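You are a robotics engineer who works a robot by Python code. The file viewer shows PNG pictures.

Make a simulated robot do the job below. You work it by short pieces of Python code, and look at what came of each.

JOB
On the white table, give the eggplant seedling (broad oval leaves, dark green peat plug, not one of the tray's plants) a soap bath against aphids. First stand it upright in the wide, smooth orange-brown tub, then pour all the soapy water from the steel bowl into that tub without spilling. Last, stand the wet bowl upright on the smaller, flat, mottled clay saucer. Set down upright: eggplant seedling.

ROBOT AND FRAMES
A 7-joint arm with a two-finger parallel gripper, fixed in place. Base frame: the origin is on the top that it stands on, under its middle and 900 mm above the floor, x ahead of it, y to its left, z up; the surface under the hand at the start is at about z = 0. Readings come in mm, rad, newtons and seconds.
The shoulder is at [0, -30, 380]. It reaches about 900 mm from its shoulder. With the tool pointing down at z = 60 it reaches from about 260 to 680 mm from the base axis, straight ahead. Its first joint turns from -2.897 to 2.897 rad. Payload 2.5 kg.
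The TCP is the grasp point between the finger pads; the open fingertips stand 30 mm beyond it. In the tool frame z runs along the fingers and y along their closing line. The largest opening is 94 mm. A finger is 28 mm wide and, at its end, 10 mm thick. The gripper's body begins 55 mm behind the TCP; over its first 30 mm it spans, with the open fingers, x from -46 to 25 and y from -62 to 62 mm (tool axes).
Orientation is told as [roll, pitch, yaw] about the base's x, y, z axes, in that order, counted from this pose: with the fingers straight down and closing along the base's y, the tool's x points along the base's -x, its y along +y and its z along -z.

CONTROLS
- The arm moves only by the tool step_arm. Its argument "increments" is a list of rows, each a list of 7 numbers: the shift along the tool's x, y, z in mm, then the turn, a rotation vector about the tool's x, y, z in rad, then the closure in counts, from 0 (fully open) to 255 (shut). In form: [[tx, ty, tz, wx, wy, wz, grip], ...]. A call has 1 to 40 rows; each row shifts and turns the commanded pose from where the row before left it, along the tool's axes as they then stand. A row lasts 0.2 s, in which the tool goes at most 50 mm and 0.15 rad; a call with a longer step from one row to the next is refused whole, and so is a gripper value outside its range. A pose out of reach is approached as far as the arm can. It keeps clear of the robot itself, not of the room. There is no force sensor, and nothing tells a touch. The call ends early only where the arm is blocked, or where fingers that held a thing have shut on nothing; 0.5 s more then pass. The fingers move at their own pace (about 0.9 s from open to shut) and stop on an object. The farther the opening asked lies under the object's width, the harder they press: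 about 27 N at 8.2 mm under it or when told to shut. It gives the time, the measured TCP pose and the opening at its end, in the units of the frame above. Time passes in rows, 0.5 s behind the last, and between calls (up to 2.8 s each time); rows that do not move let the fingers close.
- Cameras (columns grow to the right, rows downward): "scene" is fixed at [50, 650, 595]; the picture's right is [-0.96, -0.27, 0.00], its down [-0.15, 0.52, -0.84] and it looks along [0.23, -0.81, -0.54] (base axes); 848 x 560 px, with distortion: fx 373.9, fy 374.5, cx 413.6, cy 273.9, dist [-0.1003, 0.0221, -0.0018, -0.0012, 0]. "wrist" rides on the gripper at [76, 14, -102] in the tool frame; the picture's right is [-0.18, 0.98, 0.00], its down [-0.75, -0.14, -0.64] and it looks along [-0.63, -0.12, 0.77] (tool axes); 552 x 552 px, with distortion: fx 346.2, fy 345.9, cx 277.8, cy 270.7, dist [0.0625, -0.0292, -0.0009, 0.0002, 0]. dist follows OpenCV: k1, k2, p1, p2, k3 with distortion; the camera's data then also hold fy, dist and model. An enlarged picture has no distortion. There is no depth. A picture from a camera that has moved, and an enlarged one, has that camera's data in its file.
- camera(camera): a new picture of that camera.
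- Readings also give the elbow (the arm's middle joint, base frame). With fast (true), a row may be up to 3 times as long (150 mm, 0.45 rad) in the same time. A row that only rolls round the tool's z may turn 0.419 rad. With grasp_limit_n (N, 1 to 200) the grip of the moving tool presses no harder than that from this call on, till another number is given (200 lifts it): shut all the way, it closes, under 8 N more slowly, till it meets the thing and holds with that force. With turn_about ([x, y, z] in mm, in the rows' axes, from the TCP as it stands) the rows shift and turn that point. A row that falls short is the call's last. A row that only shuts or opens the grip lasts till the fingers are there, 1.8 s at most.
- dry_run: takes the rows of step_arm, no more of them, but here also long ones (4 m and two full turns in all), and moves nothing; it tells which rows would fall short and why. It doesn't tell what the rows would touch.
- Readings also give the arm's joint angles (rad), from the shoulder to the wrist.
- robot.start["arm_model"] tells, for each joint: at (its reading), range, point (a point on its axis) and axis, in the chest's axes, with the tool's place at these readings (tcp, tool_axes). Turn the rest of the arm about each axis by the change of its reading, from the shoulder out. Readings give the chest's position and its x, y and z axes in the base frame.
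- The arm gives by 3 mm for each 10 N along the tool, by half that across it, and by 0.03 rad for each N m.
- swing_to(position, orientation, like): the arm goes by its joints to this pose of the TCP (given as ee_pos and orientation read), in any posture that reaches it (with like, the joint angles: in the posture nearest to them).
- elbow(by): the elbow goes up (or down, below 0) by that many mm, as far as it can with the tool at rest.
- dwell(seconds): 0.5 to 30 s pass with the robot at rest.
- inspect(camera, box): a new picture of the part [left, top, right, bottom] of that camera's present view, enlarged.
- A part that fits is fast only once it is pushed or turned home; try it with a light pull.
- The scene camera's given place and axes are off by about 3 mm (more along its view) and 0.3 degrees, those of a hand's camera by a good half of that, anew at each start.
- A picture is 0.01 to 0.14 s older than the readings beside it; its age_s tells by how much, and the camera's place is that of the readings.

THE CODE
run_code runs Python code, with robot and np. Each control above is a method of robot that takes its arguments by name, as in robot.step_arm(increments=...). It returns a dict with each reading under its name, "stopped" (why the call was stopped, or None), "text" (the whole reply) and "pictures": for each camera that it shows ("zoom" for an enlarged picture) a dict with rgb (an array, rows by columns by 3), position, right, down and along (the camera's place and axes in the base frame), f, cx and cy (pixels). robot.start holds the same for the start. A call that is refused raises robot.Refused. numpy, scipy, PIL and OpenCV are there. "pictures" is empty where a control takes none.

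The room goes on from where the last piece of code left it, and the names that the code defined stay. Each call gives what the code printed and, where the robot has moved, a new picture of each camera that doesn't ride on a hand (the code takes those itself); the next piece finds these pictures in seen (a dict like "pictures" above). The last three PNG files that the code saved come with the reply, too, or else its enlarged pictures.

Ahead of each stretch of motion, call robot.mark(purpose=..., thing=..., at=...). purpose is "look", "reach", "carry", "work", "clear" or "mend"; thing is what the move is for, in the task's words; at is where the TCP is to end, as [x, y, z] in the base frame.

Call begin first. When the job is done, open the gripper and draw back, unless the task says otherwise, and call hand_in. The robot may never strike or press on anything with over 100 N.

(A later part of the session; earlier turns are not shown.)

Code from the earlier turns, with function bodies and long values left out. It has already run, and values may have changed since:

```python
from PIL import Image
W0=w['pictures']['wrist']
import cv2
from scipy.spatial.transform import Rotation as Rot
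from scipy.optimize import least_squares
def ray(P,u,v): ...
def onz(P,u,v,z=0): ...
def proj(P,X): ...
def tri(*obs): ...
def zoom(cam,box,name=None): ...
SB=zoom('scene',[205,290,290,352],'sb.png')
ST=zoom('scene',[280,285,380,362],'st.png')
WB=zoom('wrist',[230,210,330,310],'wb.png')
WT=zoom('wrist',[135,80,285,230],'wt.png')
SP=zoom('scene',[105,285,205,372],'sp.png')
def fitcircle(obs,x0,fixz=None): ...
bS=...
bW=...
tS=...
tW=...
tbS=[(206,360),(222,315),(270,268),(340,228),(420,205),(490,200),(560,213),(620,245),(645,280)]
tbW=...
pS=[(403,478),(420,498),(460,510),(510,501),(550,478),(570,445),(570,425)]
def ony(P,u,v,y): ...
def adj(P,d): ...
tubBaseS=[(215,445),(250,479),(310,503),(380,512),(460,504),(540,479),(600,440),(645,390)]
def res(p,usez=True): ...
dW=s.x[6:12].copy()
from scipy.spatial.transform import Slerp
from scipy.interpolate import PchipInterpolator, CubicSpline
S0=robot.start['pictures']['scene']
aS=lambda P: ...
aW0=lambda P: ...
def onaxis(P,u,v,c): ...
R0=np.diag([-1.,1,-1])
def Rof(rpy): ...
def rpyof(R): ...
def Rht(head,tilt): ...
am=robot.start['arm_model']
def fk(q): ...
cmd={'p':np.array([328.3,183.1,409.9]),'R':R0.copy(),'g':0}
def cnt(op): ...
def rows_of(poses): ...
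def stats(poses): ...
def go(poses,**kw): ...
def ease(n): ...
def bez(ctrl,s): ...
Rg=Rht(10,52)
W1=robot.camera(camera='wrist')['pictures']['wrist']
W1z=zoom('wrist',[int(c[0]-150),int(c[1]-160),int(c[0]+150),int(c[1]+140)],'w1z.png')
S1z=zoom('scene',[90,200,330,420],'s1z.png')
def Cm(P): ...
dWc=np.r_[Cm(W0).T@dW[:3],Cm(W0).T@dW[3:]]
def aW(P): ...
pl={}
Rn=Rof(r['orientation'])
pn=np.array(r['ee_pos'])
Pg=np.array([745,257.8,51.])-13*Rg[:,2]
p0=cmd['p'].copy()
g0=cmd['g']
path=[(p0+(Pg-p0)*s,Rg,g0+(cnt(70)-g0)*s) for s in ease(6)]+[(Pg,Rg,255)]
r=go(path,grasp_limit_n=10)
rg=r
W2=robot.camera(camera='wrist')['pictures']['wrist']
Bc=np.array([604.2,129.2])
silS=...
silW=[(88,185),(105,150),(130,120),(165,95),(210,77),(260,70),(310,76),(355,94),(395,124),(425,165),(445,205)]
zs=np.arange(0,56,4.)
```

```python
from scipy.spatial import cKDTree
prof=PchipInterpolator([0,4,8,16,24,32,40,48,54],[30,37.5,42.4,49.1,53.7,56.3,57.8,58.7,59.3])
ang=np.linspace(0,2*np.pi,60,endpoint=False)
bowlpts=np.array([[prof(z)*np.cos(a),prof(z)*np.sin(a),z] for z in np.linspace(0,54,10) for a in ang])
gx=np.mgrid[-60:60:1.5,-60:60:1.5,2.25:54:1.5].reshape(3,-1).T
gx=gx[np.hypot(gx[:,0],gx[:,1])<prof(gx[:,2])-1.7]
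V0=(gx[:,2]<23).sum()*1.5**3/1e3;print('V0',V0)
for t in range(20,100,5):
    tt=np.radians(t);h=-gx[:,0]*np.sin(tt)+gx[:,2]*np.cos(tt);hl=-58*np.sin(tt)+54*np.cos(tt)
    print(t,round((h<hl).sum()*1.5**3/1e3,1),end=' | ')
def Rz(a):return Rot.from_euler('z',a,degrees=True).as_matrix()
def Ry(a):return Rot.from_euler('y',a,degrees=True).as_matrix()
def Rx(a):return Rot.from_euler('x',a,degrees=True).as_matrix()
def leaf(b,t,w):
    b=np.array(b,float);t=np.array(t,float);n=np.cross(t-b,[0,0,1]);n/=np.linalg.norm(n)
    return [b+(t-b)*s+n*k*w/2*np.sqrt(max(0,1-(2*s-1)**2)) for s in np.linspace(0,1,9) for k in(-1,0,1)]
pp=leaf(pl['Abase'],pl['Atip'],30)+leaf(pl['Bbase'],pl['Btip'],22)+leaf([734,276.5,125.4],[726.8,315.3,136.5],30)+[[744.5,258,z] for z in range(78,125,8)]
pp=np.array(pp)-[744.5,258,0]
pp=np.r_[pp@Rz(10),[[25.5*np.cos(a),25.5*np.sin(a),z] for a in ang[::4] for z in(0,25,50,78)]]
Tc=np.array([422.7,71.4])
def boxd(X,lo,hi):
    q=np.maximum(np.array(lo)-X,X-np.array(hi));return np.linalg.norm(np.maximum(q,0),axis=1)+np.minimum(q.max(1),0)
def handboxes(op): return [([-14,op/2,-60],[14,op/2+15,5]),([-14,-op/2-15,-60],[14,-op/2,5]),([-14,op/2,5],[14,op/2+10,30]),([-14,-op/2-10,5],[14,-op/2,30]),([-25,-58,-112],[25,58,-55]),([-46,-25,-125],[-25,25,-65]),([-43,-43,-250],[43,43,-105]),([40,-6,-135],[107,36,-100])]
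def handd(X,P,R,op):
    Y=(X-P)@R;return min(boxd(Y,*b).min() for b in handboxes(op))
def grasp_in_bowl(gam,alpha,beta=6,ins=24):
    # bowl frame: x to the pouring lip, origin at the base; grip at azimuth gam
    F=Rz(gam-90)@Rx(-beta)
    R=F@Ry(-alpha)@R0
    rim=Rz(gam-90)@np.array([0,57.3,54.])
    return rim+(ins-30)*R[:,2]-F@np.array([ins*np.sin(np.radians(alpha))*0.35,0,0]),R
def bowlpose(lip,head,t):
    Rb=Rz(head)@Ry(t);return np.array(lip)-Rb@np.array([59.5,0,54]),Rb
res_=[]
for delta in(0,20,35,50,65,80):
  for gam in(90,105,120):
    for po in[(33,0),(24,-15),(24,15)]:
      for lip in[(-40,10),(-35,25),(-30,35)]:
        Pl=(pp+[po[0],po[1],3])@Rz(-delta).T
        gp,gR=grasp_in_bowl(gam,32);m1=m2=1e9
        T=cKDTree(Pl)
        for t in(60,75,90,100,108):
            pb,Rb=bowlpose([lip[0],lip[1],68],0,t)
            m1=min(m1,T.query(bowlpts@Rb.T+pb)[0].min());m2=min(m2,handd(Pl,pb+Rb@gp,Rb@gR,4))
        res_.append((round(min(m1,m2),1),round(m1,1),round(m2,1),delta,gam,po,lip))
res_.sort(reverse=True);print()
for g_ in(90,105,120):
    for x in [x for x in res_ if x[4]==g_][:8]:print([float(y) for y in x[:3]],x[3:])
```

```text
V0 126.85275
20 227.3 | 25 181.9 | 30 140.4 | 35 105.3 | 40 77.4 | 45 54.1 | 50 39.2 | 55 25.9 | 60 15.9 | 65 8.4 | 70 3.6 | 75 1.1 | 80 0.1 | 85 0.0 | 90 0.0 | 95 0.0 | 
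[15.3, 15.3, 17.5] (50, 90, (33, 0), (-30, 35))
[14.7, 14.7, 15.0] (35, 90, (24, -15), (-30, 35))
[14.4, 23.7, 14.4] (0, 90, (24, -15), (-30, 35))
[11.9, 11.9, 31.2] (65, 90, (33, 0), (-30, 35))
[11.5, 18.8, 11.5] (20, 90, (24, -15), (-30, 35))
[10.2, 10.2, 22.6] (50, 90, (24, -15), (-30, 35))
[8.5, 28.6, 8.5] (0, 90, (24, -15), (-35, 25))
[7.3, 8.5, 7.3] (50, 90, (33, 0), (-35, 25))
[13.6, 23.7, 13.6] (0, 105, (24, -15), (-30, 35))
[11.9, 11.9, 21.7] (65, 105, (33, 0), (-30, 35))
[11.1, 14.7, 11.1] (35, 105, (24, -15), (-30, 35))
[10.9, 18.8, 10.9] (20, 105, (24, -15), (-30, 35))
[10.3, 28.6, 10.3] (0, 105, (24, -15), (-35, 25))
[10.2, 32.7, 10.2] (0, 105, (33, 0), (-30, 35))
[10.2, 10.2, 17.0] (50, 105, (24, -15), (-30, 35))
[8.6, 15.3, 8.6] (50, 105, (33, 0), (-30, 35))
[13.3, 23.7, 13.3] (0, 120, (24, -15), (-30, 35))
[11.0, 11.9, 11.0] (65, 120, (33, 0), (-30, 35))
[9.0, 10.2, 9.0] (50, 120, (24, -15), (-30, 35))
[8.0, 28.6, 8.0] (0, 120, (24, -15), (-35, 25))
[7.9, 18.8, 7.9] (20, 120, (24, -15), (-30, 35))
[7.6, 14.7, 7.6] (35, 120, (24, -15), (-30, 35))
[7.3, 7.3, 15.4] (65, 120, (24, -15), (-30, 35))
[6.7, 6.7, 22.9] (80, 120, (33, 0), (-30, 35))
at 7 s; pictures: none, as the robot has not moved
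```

```python
def ik(P,R,q0):
    lo,hi=np.array(am['range']).T
    def f(q):
        p,Q,_=fk(q);return np.r_[(p-P),300*Rot.from_matrix(Q@R.T).as_rotvec(),0.5*(q-q0)]
    s=least_squares(f,np.clip(q0,lo+1e-3,hi-1e-3),bounds=(lo,hi));return s.x,np.linalg.norm(s.fun[:6])
for delta in(-15,0,15):
  for alpha in(30,36,42):
    out=[]
    for lip in[(-42,20,66),(-42,30,66),(-42,30,80)]:
        Pl=(pp+[27,-17,3])@Rz(-delta).T
        gp,gR=grasp_in_bowl(90,alpha);T=cKDTree(Pl)
        for t in(80,102):
            pb,Rb=bowlpose(lip,0,t)
            out.append((int(T.query(bowlpts@Rb.T+pb)[0].min()),int(handd(Pl,pb+Rb@gp,Rb@gR,4))))
    print(delta,alpha,out)
for H in(-45,-55):
    q=np.array(rg['joint angles']);print('H',H)
    Rp=Rht(H,52);cp=np.r_[Tc,0]+Rz(H)@[27,-17,54];q,e=ik(cp-13*Rp[:,2],Rp,q);print('place',q,round(e,1))
    gp,gR=grasp_in_bowl(90,35)
    q,e=ik(np.r_[Bc,0]+Rz(H)@gp,Rz(H)@gR,q);print('pick',q,round(e,1))
    for t,z in[(0,115),(30,88),(60,70),(102,66)]:
        pb,Rb=bowlpose(np.r_[Tc,0]+Rz(H)@[-42,20,z],H,t);q,e=ik(pb+Rb@gp,Rb@gR,q);print(t,q,round(e,1),fk(q)[2][5])
    q,e=ik(np.r_[348.6,324,5]+Rz(H)@gp,Rz(H)@gR,q);print('saucer',q,round(e,1),fk(q)[2][5],fk(q)[0]+fk(q)[1]@[100,20,-115])
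```

```text
-15 30 [(48, 11), (41, 10), (49, 11), (43, 11), (50, 24), (46, 15)]
-15 36 [(48, 17), (41, 11), (49, 17), (43, 13), (50, 31), (46, 18)]
-15 42 [(48, 23), (41, 14), (49, 24), (43, 15), (50, 38), (46, 23)]
0 30 [(46, 11), (40, 3), (46, 11), (40, 5), (47, 24), (43, 9)]
0 36 [(46, 18), (40, 5), (46, 18), (40, 7), (47, 32), (43, 12)]
0 42 [(46, 25), (40, 8), (46, 25), (40, 9), (47, 39), (43, 17)]
15 30 [(40, 12), (34, -1), (42, 12), (34, 6), (44, 26), (39, 8)]
15 36 [(40, 19), (34, 0), (42, 20), (34, 7), (44, 33), (39, 10)]
15 42 [(40, 27), (34, 3), (42, 27), (34, 7), (44, 40), (39, 15)]
H -45
place [-1.333  1.455 -0.858  2.097  0.474 -0.03   1.366] 0.0
pick [-0.797  1.564 -0.892  0.831  0.364  0.876  1.248] 0.0
0 [-1.423  1.181 -0.882  1.853  0.406  0.535  1.285] 0.0 [329.381 299.592 286.894]
30 [-0.958  0.919 -0.552  1.828  0.576  0.627  0.819] 0.0 [407.711 221.259 329.536]
60 [-0.535  0.964 -0.333  1.629  0.729  1.031  0.478] 0.0 [500.17  128.799 316.459]
102 [-0.149  1.341 -0.126  1.072  0.81   1.765  0.42 ] 0.0 [606.573  22.393 211.555]
saucer [-1.498  1.5   -0.98   1.241  0.552  0.991  1.505] 0.0 [312.91  466.277 230.895] [295.865 492.074  98.441]
H -55
place [-1.344  1.479 -0.896  2.017  0.406  0.192  1.546] 0.0
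pick [-0.679  1.645 -0.913  0.537  0.343  1.125  1.436] 0.0
0 [-1.339  1.223 -0.887  1.698  0.379  0.71   1.428] 0.0 [370.424 312.33  286.894]
30 [-0.93   0.962 -0.575  1.735  0.587  0.707  0.974] 0.0 [433.961 221.585 329.536]
60 [-0.503  0.972 -0.333  1.61   0.792  1.016  0.582] 0.0 [508.961 114.474 316.459]
102 [-0.094  1.307 -0.109  1.157  0.894  1.673  0.452] 0.0 [595.271  -8.792 211.555]
saucer [-1.418  1.509 -0.956  1.138  0.52   1.116  1.66 ] 0.0 [338.158 470.313 230.895] [325.852 498.677  98.441]
at 7 s; pictures: none, as the robot has not moved
```

```python
print('spray top',onaxis(aS(S0),470,308,(78,237)))
def curve(ctrl,n,prof_=None):
    ss=np.linspace(0,1,400);c=np.array([bez(ctrl,s) for s in ss]);L=np.r_[0,np.cumsum(np.linalg.norm(np.diff(c,axis=0),axis=1))]
    e=ease(n) if prof_ is None else prof_
    return np.array([[np.interp(x*L[-1],L,c[:,k]) for k in range(3)] for x in e]),e
def sm(x,a,b):
    t=np.clip((x-a)/(b-a),0,1);return t*t*(3-2*t)
Hp=-33;Rp=Rht(Hp,52);cp=np.r_[Tc,0]+Rz(Hp)@[27,-17,51+3];Pp=cp-13*Rp[:,2]
up=np.array([0,0,1.])
Ph=Pp+22*up
pts,e=curve([Pg,Pg+125*up,Pg+125*up,Pp+130*up,Pp+130*up,Ph],19)
path=[(p,Rht(10+(Hp-10)*sm(s,0.08,0.88),52),255) for p,s in zip(pts,e)]
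for p,R,g in path: b=p+13*R[:,2]-51*up;print(b.round(0),round(np.hypot(*(b[:2]-Bc))),round(np.hypot(*(b[:2]-Tc))))
print(stats(path));print(robot.dry_run(increments=rows_of(path))['text'])
robot.mark(purpose='carry',thing='eggplant seedling',at=[float(x) for x in Pp])
r=go(path)
W3=robot.camera(camera='wrist')['pictures']['wrist'];Image.fromarray(W3['rgb']).save('w3.png')
S3z=zoom('scene',[250,230,430,380],'s3z.png')
```

```text
spray top [ 90.327 238.118 271.446]
[745. 258.   4.] 191 372
[745. 258.  16.] 191 372
[744. 257.  34.] 190 372
[741. 255.  58.] 186 367
[729. 247.  82.] 171 353
[706. 231. 100.] 144 325
[678. 211. 111.] 110 291
[647. 189. 117.] 73 253
[614. 165. 120.] 38 213
[580. 142. 122.] 27 173
[547. 119. 122.] 58 133
[515.  97. 119.] 95 96
[486.  76. 113.] 130 63
[460.  59. 102.] 161 39
[443.  47.  82.] 181 32
[437.  43.  59.] 188 32
[436.  42.  41.] 189 32
[436.  42.  29.] 189 32
[436.  42.  25.] 189 32
(19, np.float64(40.0), np.float64(0.11))
every row is in reach
time: 12.1
ee_pos: [427.0, 47.6, 84.7]
orientation: [0.001, -0.908, -0.58]
opening: 50.9
joint angles: [-1.269, 1.339, -0.805, 2.218, 0.438, -0.312, 1.182]
elbow: [131.6, 312.2, 440.3]
joints allow a turn about the tool's z of: [3.84, -3.665]
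chest position: [-0.6, 0.0, 379.1]
chest axes: [[1.0, 0.0, 0.0], [0.0, 1.0, 0.0], [0.0, 0.0, 1.0]]
stopped None err [-0.494 -0.417  0.696] [ 0.    -0.001 -0.003]
at 12 s; pictures: scene, w3.png, s3z.png
```

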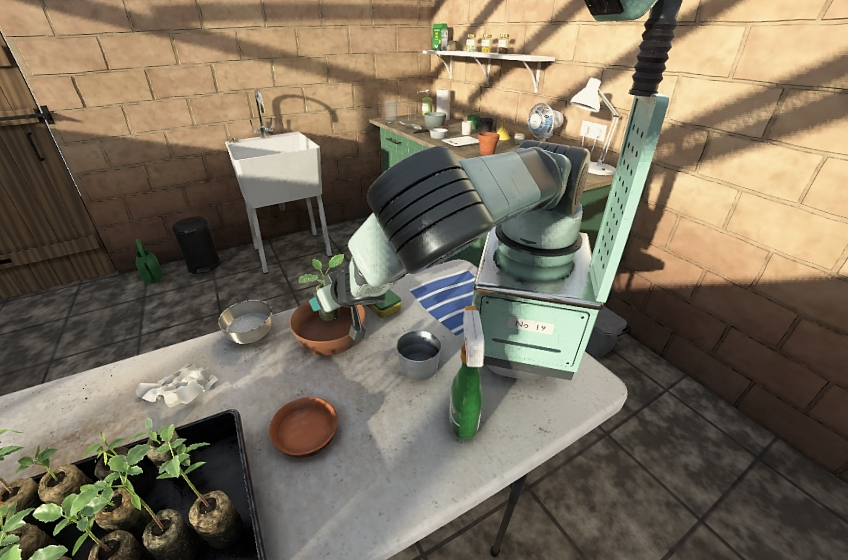

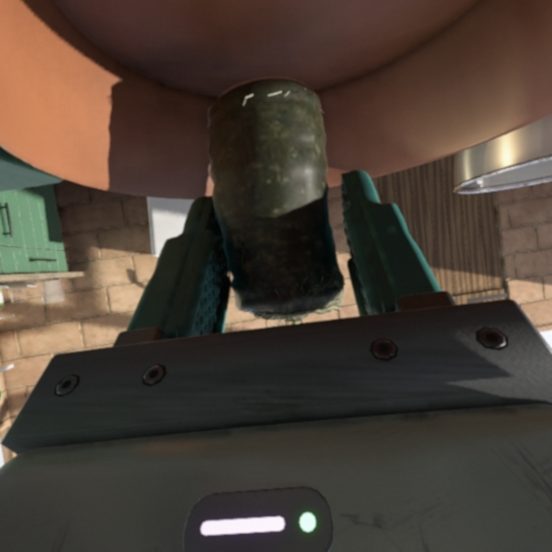

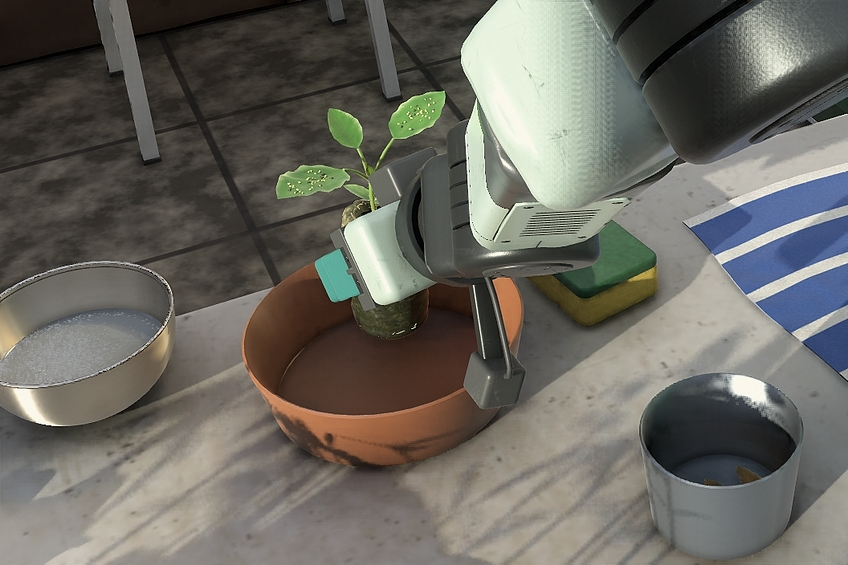

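```python
def circ3(c,r_,z,n=120):
    a=np.linspace(0,2*np.pi,n);return np.c_[c[0]+r_*np.cos(a),c[1]+r_*np.sin(a),np.full(n,z)]
def overlay(P,sets,name,k=2,gain=1.0):
    im=cv2.resize(np.clip(P['rgb'].astype(float)*gain,0,255).astype(np.uint8),None,fx=k,fy=k,interpolation=cv2.INTER_CUBIC)
    for X,col in sets:
        X=np.atleast_2d(X);X=X[(X-P['position'])@P['along']>0.55*np.linalg.norm(X-P['position'],axis=1)]
        for u,v in proj(P,X): cv2.circle(im,(int((u+.5)*k),int((v+.5)*k)),1,col,-1)
    Image.fromarray(im).save(name)
overlay(aW(W3),[(circ3(Tc,85,48),(0,255,0)),(circ3(Tc,71.5,2),(0,255,255)),(circ3(Bc,60,54),(255,0,0))],'o.png',2,1.5)
```

```text
at 12 s; pictures: o.png
```

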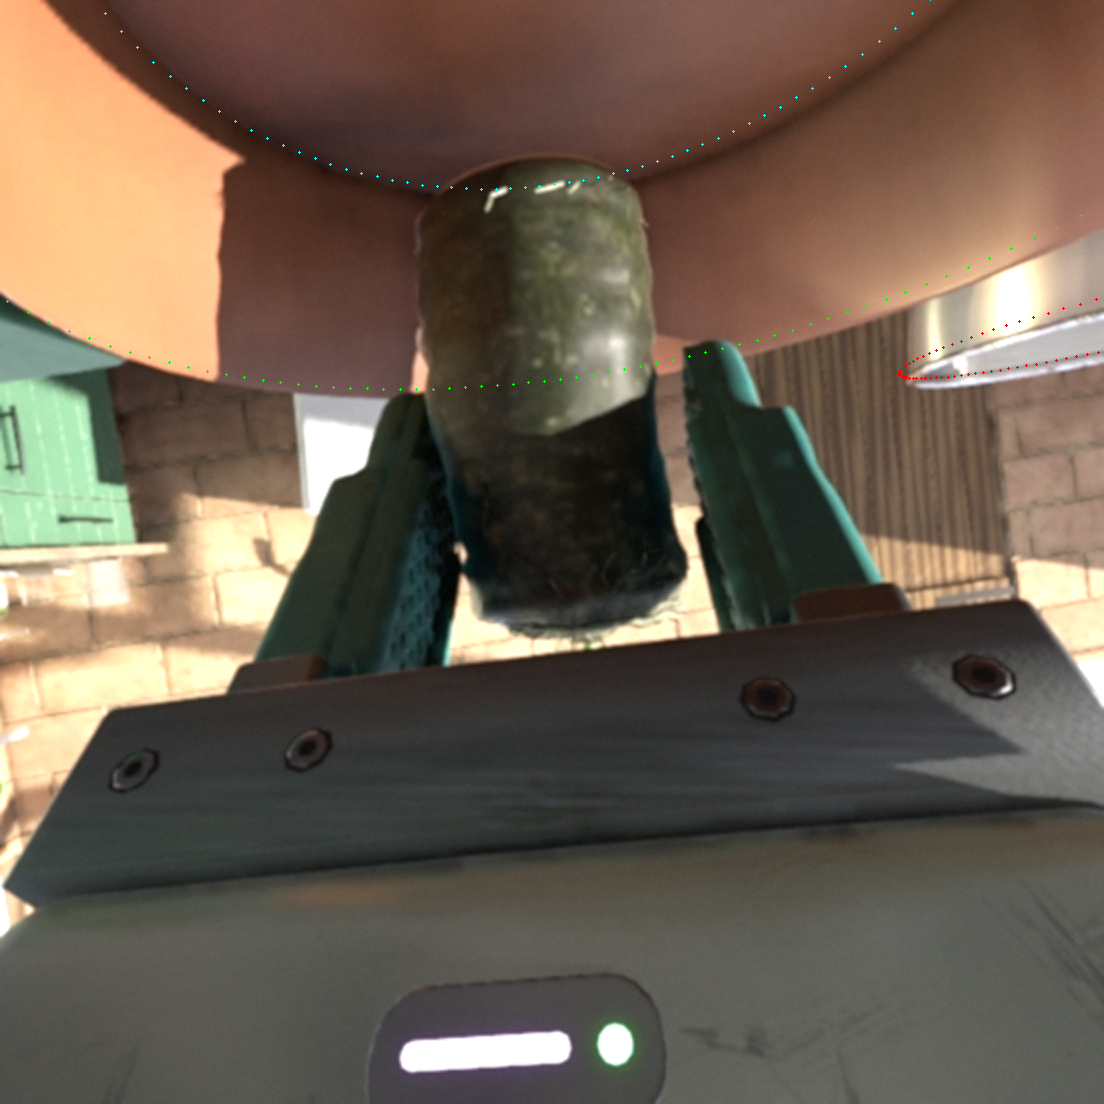

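```python
p0=cmd['p'].copy();Pe=Pp-0.3*up
path=[(p0+(Pe-p0)*s,Rp,255) for s in ease(5)]
robot.mark(purpose='carry',thing='eggplant seedling',at=[float(x) for x in Pe])
r=go(path)
W4=robot.camera(camera='wrist')['pictures']['wrist'];Image.fromarray(W4['rgb']).save('w4.png')
robot.mark(purpose='clear',thing='eggplant seedling',at=[float(x) for x in Pe])
r=go([(Pe,Rp,cnt(70))])
W5=robot.camera(camera='wrist')['pictures']['wrist'];Image.fromarray(W5['rgb']).save('w5.png')
S5z=zoom('scene',[250,230,430,380],'s5z.png')
```

```text
time: 13.4
ee_pos: [427.2, 46.9, 63.1]
orientation: [0.003, -0.908, -0.582]
opening: 50.9
joint angles: [-1.258, 1.395, -0.778, 2.183, 0.468, -0.323, 1.194]
elbow: [136.3, 310.0, 419.3]
joints allow a turn about the tool's z of: [3.84, -3.491]
chest position: [-0.6, 0.0, 379.1]
chest axes: [[1.0, 0.0, 0.0], [0.0, 1.0, 0.0], [0.0, 0.0, 1.0]]
stopped None err [-0.294 -1.117  1.396] [ 0.001 -0.001 -0.004]
time: 14.1
ee_pos: [427.9, 47.8, 62.8]
orientation: [0.003, -0.908, -0.58]
opening: 69.8
joint angles: [-1.258, 1.396, -0.777, 2.18, 0.469, -0.323, 1.196]
elbow: [139.2, 309.3, 416.0]
joints allow a turn about the tool's z of: [3.84, -3.491]
chest position: [-0.6, 0.0, 379.1]
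chest axes: [[1.0, 0.0, 0.0], [0.0, 1.0, 0.0], [0.0, 0.0, 1.0]]
stopped None err [ 0.406 -0.217  1.096] [ 0.001 -0.001 -0.002]
at 14 s; pictures: scene, w4.png, w5.png, s5z.png
```

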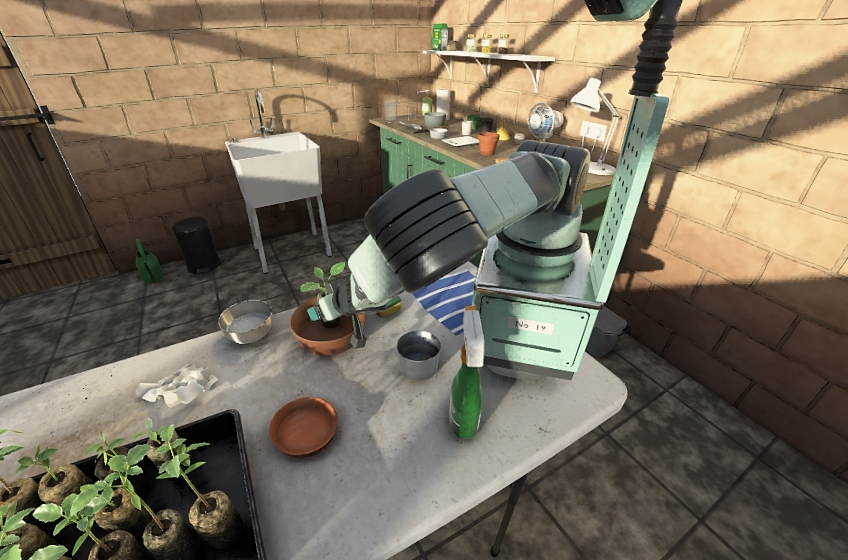

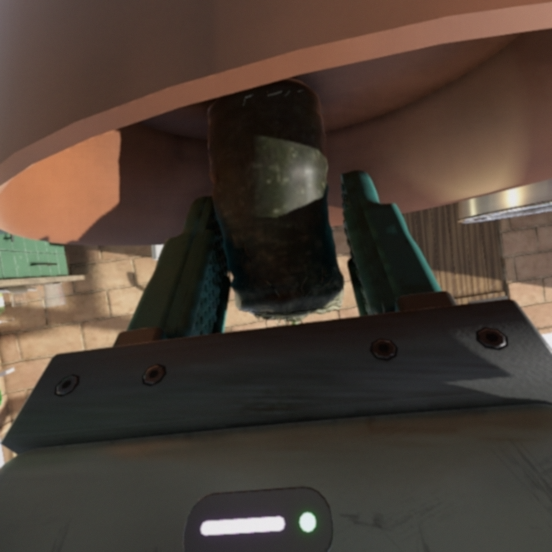

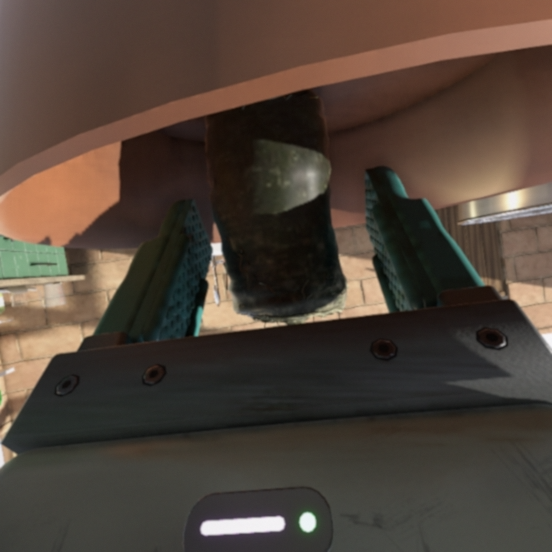

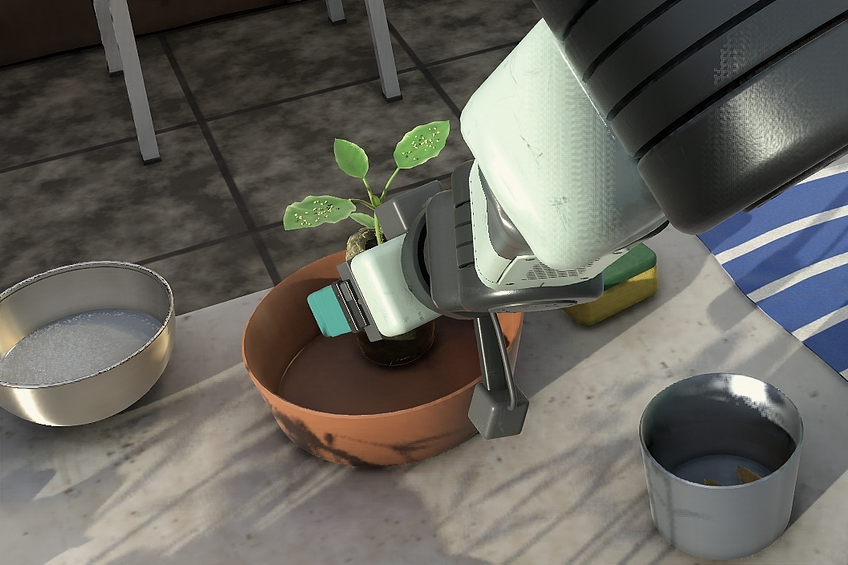

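```python
BH=56.
def grasp_in_bowl(gam,alpha,beta=9,ins=24):
    F=Rz(gam-90)@Rx(-beta)
    R=F@Ry(-alpha)@R0
    rim=Rz(gam-90)@np.array([-4.2,57.0,BH])
    return rim+(ins-30)*R[:,2],R
gp,gR=grasp_in_bowl(90,37);print(gp,gR)
Hb=-42;Pb=np.r_[Bc,0]+Rz(Hb)@gp;Rb_=Rz(Hb)@gR
plant=pp@Rz(Hp).T+np.r_[cp[:2],3]
appr=-Rb_[:,2]+up;appr/=np.linalg.norm(appr)
Pb0=Pb+62*appr
p0=cmd['p'].copy();back=-Rp[:,2]
pts,e=curve([p0,p0+85*back,p0+115*back,p0+115*back+[40,70,10],Pb0+55*appr,Pb0],18)
sl=Slerp([0,1],Rot.from_matrix([Rp,Rb_]))
path=[(p,sl(sm(s,0.2,0.95)).as_matrix(),cnt(70+(40-70)*sm(s,0.35,0.85))) for p,s in zip(pts,e)]
for p,R,g in path: print(p.round(0),round(handd(plant,p,R,94*(1-g/255))),round(handd(circ3(Tc,85,50),p,R,70)),round(handd(circ3(Bc,60,57),p,R,70)))
print(stats(path));print(robot.dry_run(increments=rows_of(path+[(Pb,Rb_,150)]))['text'])
```

```text
[-7.811 57.75  60.733] [[-0.799  0.     0.602]
 [-0.094  0.988 -0.125]
 [-0.594 -0.156 -0.789]]
[425.  49.  64.] 10 10 81
[419.  54.  70.] 10 15 85
[409.  60.  79.] 11 22 92
[398.  69.  91.] 12 27 103
[387.  83. 106.] 23 37 116
[387. 104. 121.] 34 47 120
[404. 124. 131.] 26 51 111
[428. 141. 138.] 9 58 98
[455. 155. 143.] 7 70 84
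[483. 167. 145.] 29 68 72
[512. 176. 147.] 55 70 64
[539. 184. 147.] 79 77 58
[565. 190. 145.] 101 88 55
[587. 194. 142.] 113 100 53
[606. 196. 137.] 123 110 51
[619. 196. 130.] 129 116 48
[624. 194. 122.] 130 117 44
[625. 194. 119.] 130 116 42
(18, np.float64(30.8), np.float64(0.058))
every row is in reach
at 14 s; pictures: scene
```

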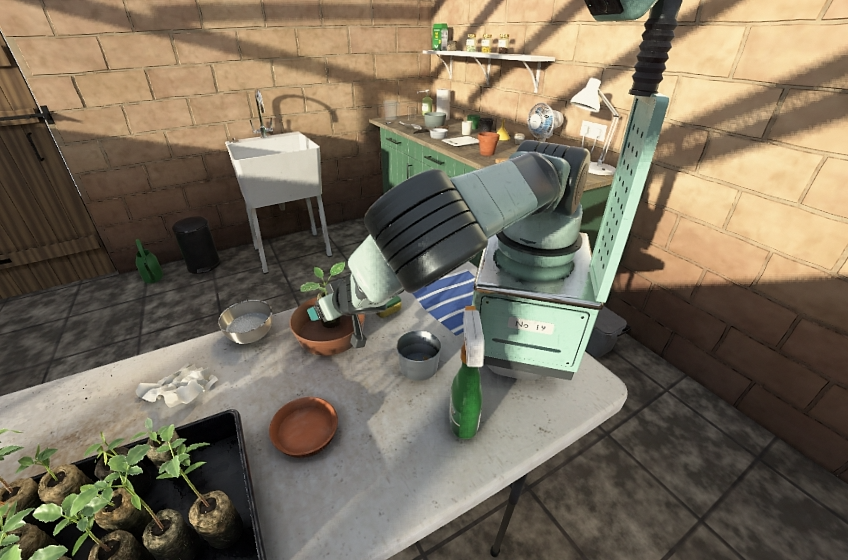

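```python
p1=p0+78*back
pathA=[(p0+(p1-p0)*s,Rp,cnt(70)) for s in ease(5)]
pts,e=curve([p1,p1+[15,95,45],Pb0+50*appr,Pb0],12)
pathB=[(p,sl(sm(s,0.0,0.95)).as_matrix(),cnt(70+(40-70)*sm(s,0.0,0.35))) for p,s in zip(pts,e)]
cl=[round(handd(plant,p,R,70)) for p,R,g in pathA+pathB];print(cl)
assert min(cl[5:])>=20
robot.mark(purpose='clear',thing='eggplant seedling',at=[float(x) for x in p1])
r=go(pathA)
assert r['stopped'] is None
robot.mark(purpose='reach',thing='steel bowl',at=[float(x) for x in Pb])
print(stats(pathB))
r=go(pathB)
W6=robot.camera(camera='wrist')['pictures']['wrist']
overlay(aW(W6),[(circ3(Tc,85,49.5),(0,255,0)),(circ3(Bc,60,56),(255,0,0)),(circ3(Bc,51.4,24),(0,255,255))],'o.png',2,1.2)
S6z=zoom('scene',[190,230,380,380],'s6z.png')
```

```text
[10, 11, 15, 28, 34, 34, 35, 34, 16, 7, 27, 55, 81, 107, 126, 130, 130]
Traceback (most recent call last):
  File "code19", line 6, in <module>
    assert min(cl[5:])>=20
           ^^^^^^^^^^^^^^^
AssertionError
at 14 s; pictures: none, as the robot has not moved
```

```python
pts,e=curve([p1,p1+[5,135,45],Pb0+50*appr+[-20,10,0],Pb0],12)
pathB=[(p,sl(sm(s,0.0,0.95)).as_matrix(),cnt(70+(40-70)*sm(s,0.0,0.2))) for p,s in zip(pts,e)]
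cl=[round(handd(plant,p,R,max(55,94*(1-g/255)))) for p,R,g in pathA+pathB];print(cl)
assert min(cl[5:])>=20
robot.mark(purpose='clear',thing='eggplant seedling',at=[float(x) for x in p1])
r=go(pathA)
assert r['stopped'] is None
robot.mark(purpose='reach',thing='steel bowl',at=[float(x) for x in Pb])
print(stats(pathB))
r=go(pathB)
W6=robot.camera(camera='wrist')['pictures']['wrist']
overlay(aW(W6),[(circ3(Tc,85,49.5),(0,255,0)),(circ3(Bc,60,56),(255,0,0)),(circ3(Bc,51.4,24),(0,255,255))],'o.png',2,1.2)
S6z=zoom('scene',[190,230,380,380],'s6z.png')
```

```text
[10, 11, 15, 28, 34, 35, 37, 40, 33, 32, 47, 73, 96, 117, 127, 130, 130]
time: 15.6
ee_pos: [375.7, 81.3, 109.8]
orientation: [0.003, -0.908, -0.58]
opening: 69.8
joint angles: [-1.482, 1.279, -0.833, 2.327, 0.532, -0.222, 1.18]
elbow: [58.3, 325.1, 457.3]
joints allow a turn about the tool's z of: [2.793, -4.712]
chest position: [-0.6, 0.0, 379.1]
chest axes: [[1.0, 0.0, 0.0], [0.0, 1.0, 0.0], [0.0, 0.0, 1.0]]
stopped None err [-0.245 -0.193  0.075] [ 0.001 -0.001 -0.002]
(12, np.float64(40.2), np.float64(0.068))
time: 18.3
ee_pos: [624.6, 192.4, 120.8]
orientation: [-0.201, -0.636, -0.611]
opening: 39.8
joint angles: [-0.906, 1.464, -0.969, 0.965, 0.384, 0.909, 1.138]
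elbow: [249.8, 239.2, 398.8]
joints allow a turn about the tool's z of: [2.094, -4.712]
chest position: [-0.6, 0.0, 379.1]
chest axes: [[1.0, 0.0, 0.0], [0.0, 1.0, 0.0], [0.0, 0.0, 1.0]]
stopped None err [-0.518 -1.186  1.432] [-0.003  0.003  0.002]
at 18 s; pictures: scene, o.png, s6z.png
```

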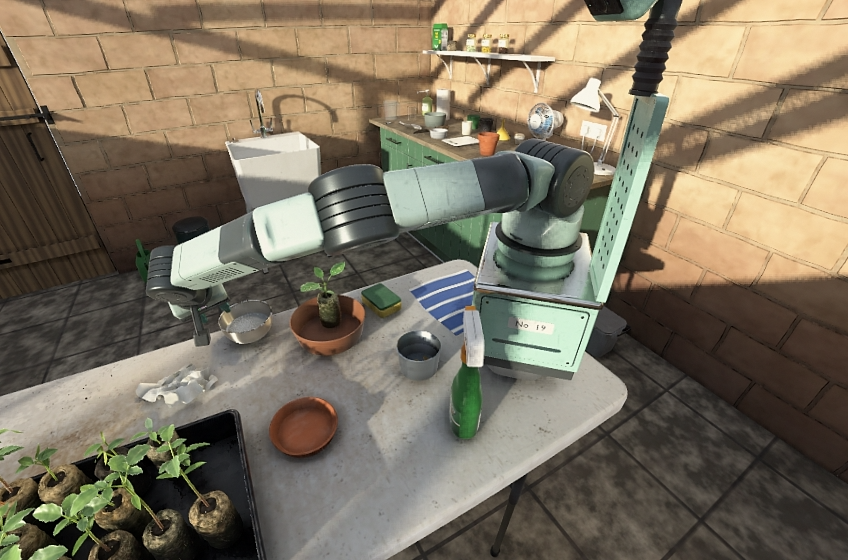

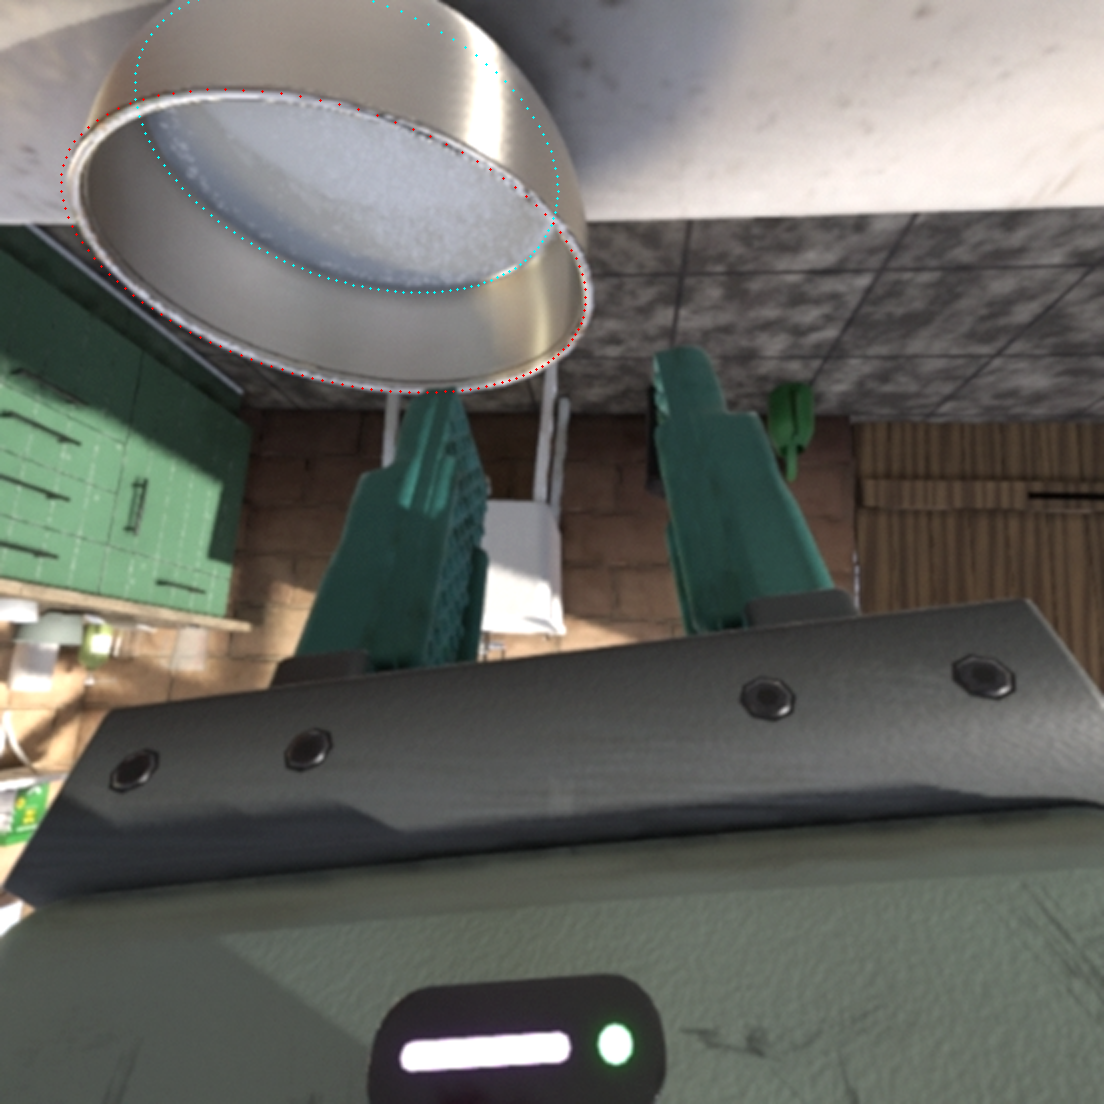

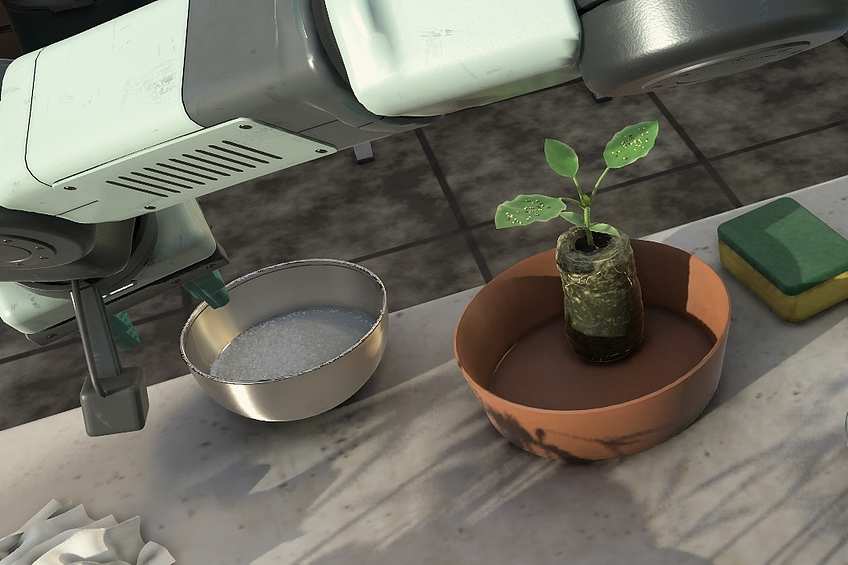

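```python
b6=np.array([(69,187),(80,143),(115,111),(170,93),(240,89),(320,96),(400,116),(480,154),(545,203),(583,252),(594,295),(582,340),(545,371),(490,388),(400,394),(320,381),(240,356),(160,314),(100,258),(76,220)])/2-.5
f=fitcircle([(aW(W6),b6),(aS(SB),bS),(aW0(WB),bW)],[604,129,60,56]);print(f,fitcircle([(aW(W6),b6)],[604,129,60,56],56),fitcircle([(aW(W6),b6)],[604,129,60,56],55))
Bc=fitcircle([(aW(W6),b6)],[604,129,60,56],55.5)[0][:2]
Pb=np.r_[Bc,-1.0]+Rz(Hb)@gp
p0=cmd['p'].copy()
path=[(p0+(Pb-p0)*s,Rb_,cnt(40-16*s)) for s in ease(6)]+[(Pb,Rb_,255)]
robot.mark(purpose='reach',thing='steel bowl',at=[float(x) for x in Pb])
r=go(path,grasp_limit_n=200);rb=r
W7=robot.camera(camera='wrist')['pictures']['wrist']
overlay(aW(W7),[(circ3(Bc,60,55.5),(255,0,0))],'o.png',2,1.2)
S7z=zoom('scene',[190,270,300,360],'s7z.png')
overlay(aS(S7z),[(circ3([604.1,129.1],60,54),(255,0,0))],'s7z.png',1,1.2)
```

```text
(array([603.9, 129.9,  60.1,  55.6]), 1.37) (array([605.8, 129.9,  60.9,  56. ]), 0.42) (array([606.4, 128.2,  61.5,  56. ]), 0.42)
time: 20.6
ee_pos: [637.9, 176.9, 59.2]
orientation: [-0.197, -0.637, -0.614]
opening: 8.2
joint angles: [-0.82, 1.595, -0.951, 0.82, 0.386, 0.89, 1.196]
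elbow: [271.8, 215.1, 350.6]
joints allow a turn about the tool's z of: [1.92, -4.712]
chest position: [-0.6, 0.0, 379.1]
chest axes: [[1.0, 0.0, 0.0], [0.0, 1.0, 0.0], [0.0, 0.0, 1.0]]
stopped None err [-1.037 -0.343 -0.533] [-0.001  0.     0.001]
at 21 s; pictures: scene, o.png, s7z.png
```

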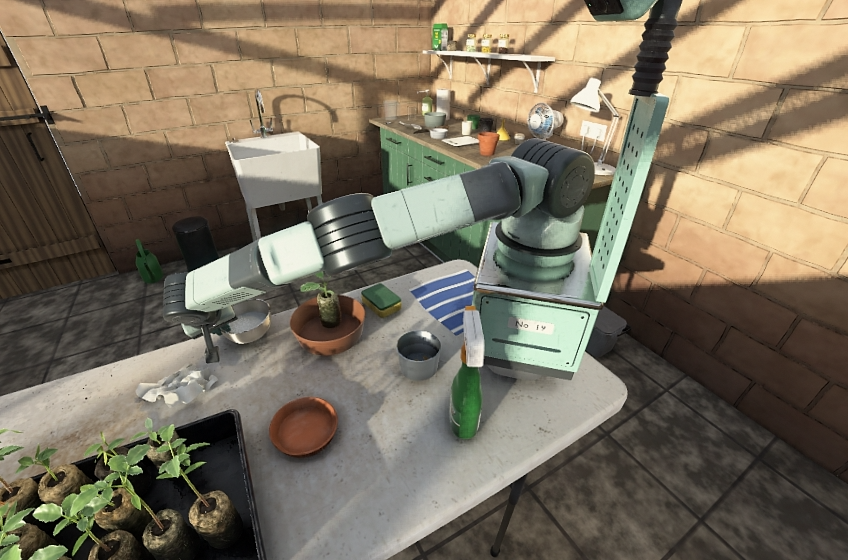

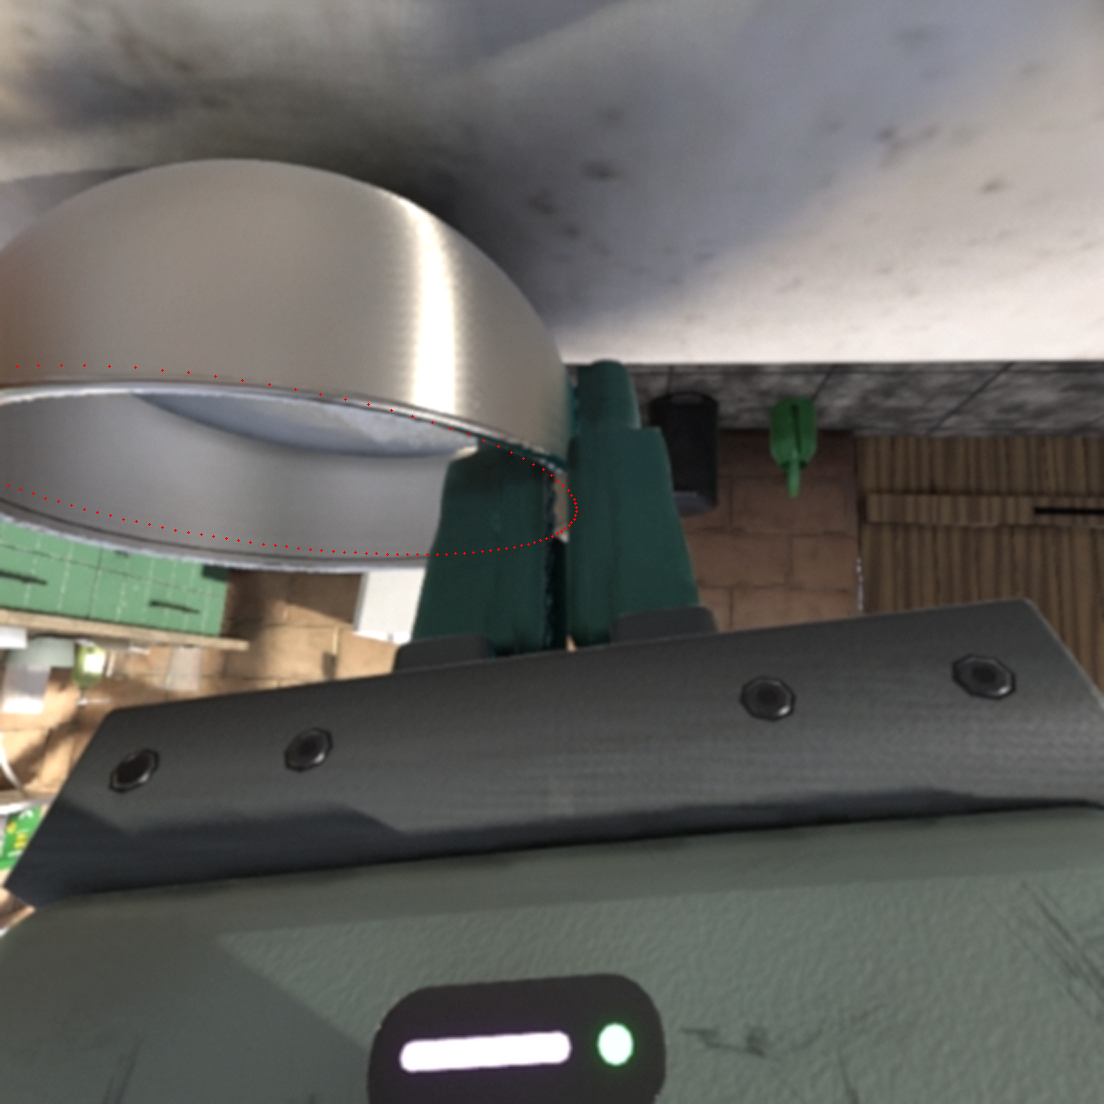

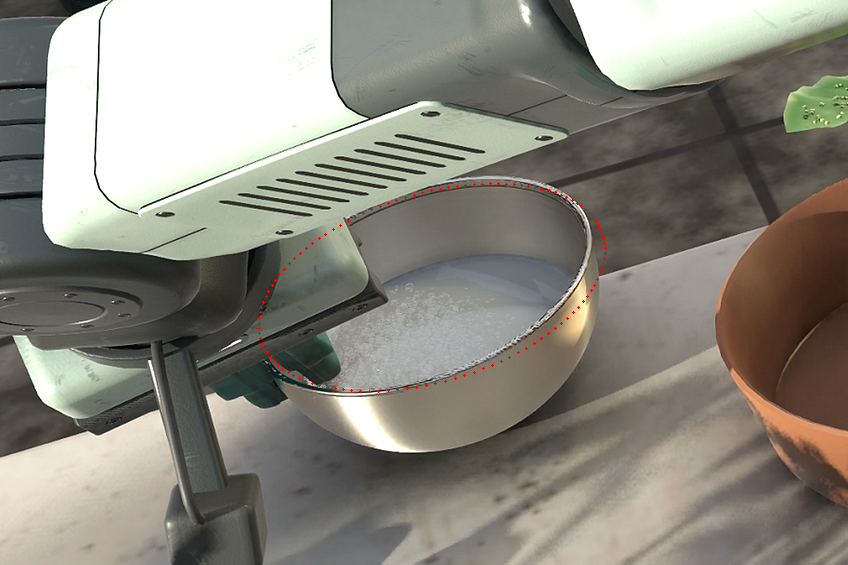

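```python
def fit3d(obs,c0,Rn,rad=60.):
    a=np.linspace(0,2*np.pi,1500);C=np.c_[rad*np.cos(a),rad*np.sin(a),0*a]
    def res(p):
        R=Rn@Rot.from_rotvec([p[3],p[4],0]).as_matrix();X=C@R.T+p[:3];r=[]
        for P,pts,w in obs:
            for u,v in pts:
                o,d=ray(P,u,v);Y=X-o;Y=Y-np.outer(Y@d,d);i=np.argmin((Y**2).sum(1));i=min(i,len(a)-2)
                t=Y[i+1]-Y[i];n=np.cross(d,t);n/=np.linalg.norm(n);r.append(w*(Y[i]@n))
        return np.array(r)
    s=least_squares(res,np.r_[c0,0,0],x_scale=[1,1,1,.02,.02],diff_step=None)
    return s.x[:3],Rn@Rot.from_rotvec([s.x[3],s.x[4],0]).as_matrix(),np.sqrt(np.mean(s.fun**2))
b7=np.array([(2,392),(60,383),(130,380),(200,381),(280,388),(360,399),(440,414),(500,432),(545,451),(2,517),(60,536),(130,553),(200,564),(280,571),(360,572),(420,570)])/2-.5
s7=[(400,194),(450,180),(500,176),(550,185),(582,207),(593,240),(586,275),(560,312),(515,347),(460,374),(400,391),(340,395)]
c,Rr,e_=fit3d([(aW(W7),b7,1),(aS(S7z),s7,0.7)],np.r_[Bc,57],Rz(Hb));print(c,Rr[:,2],Rz(Hb).T@Rr[:,2],e_)
c2,Rr2,e_=fit3d([(aW(W7),b7,1)],np.r_[Bc,57],Rz(Hb));print(c2,Rr2[:,2],Rz(Hb).T@Rr2[:,2],e_)
c3,Rr3,e_=fit3d([(aS(S7z),s7,1)],np.r_[Bc,57],Rz(Hb));print(c3,Rr3[:,2],Rz(Hb).T@Rr3[:,2],e_)
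# plant in tub
for n,uv,z in [('node',(587,204),111),('A',(657,121),142),('B',(546,139),148),('C',(495,222),139.5)]: print(n,onz(aS(S6z),*uv,z-1.5))
print(plant[[25,52,79]],cp)
print(fitcircle([(aS(S6z),[(568,343),(580,357),(600,363),(620,359),(636,348),(644,332)])],[436,42,24,3],2))
```

```text
[602.599 136.027  60.728] [0.036 0.051 0.998] [-0.007  0.062  0.998] 0.809577511589494
[608.61  132.098  59.221] [0.038 0.071 0.997] [-0.019  0.079  0.997] 0.15235017337634096
[612.398 123.884  48.607] [0.033 0.068 0.997] [-0.021  0.072  0.997] 0.19225179947000673
node [437.328  36.678 109.5  ]
A [412.819 -20.813 140.5  ]
B [465.212  26.533 146.5  ]
C [457.212 103.772 138.   ]
[[411.12  -13.711 141.723]
 [463.615  31.851 148.099]
 [462.219  96.415 139.5  ]] [436.085  42.437  54.   ]
(array([437.9,  38.2,  24.7,   3. ]), 0.58)
at 21 s; pictures: none, as the robot has not moved
```

```python
plant=pp@Rz(Hp).T+np.r_[436.5,41,3]
Rm=Rof(rb['orientation']);pm=np.array(rb['ee_pos'])
cT=Rm.T@(c2-pm);RT=Rm.T@Rr2      # rim centre and bowl axes in the tool frame
def tool_for(centre,Rb): 
    R=Rb@RT.T;return np.array(centre)-R@cT,R
p0=cmd['p'].copy();R_0=cmd['R'].copy()
c0=p0+R_0@cT
P1,R1=tool_for(c0+[-4,6,38],Rz(Hb)@Rx(-1.5))
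sl=Slerp([0,1],Rot.from_matrix([R_0,R1]))
path=[(p0+(P1-p0)*np.array([s*s,s*s,s]),sl(sm(s,0.1,1)).as_matrix(),255) for s in ease(7)]
robot.mark(purpose='carry',thing='steel bowl',at=[430.,195.,125.])
r=go(path);r8=r
W8=robot.camera(camera='wrist')['pictures']['wrist']
def rimpts(r,rad=60):
    Rm=Rof(r['orientation']);pm=np.array(r['ee_pos']);return (circ3([0,0],rad,0)@RT.T+cT)@Rm.T+pm
overlay(aW(W8),[(rimpts(r),(255,0,0))],'o.png',2,1.2)
S8z=zoom('scene',[180,250,300,360],'s8z.png')
```

```text
time: 22.5
ee_pos: [633.9, 184.3, 99.9]
orientation: [-0.133, -0.625, -0.649]
opening: 8.1
joint angles: [-0.871, 1.478, -0.93, 0.969, 0.398, 0.831, 1.147]
elbow: [262.4, 230.3, 391.3]
joints allow a turn about the tool's z of: [2.094, -4.712]
chest position: [-0.6, 0.0, 379.1]
chest axes: [[1.0, 0.0, -0.0001], [0.0, 1.0, 0.0], [0.0001, 0.0, 1.0]]
stopped None err [-0.975  1.111 -0.721] [-0.003  0.     0.003]
at 22 s; pictures: scene, o.png, s8z.png
```

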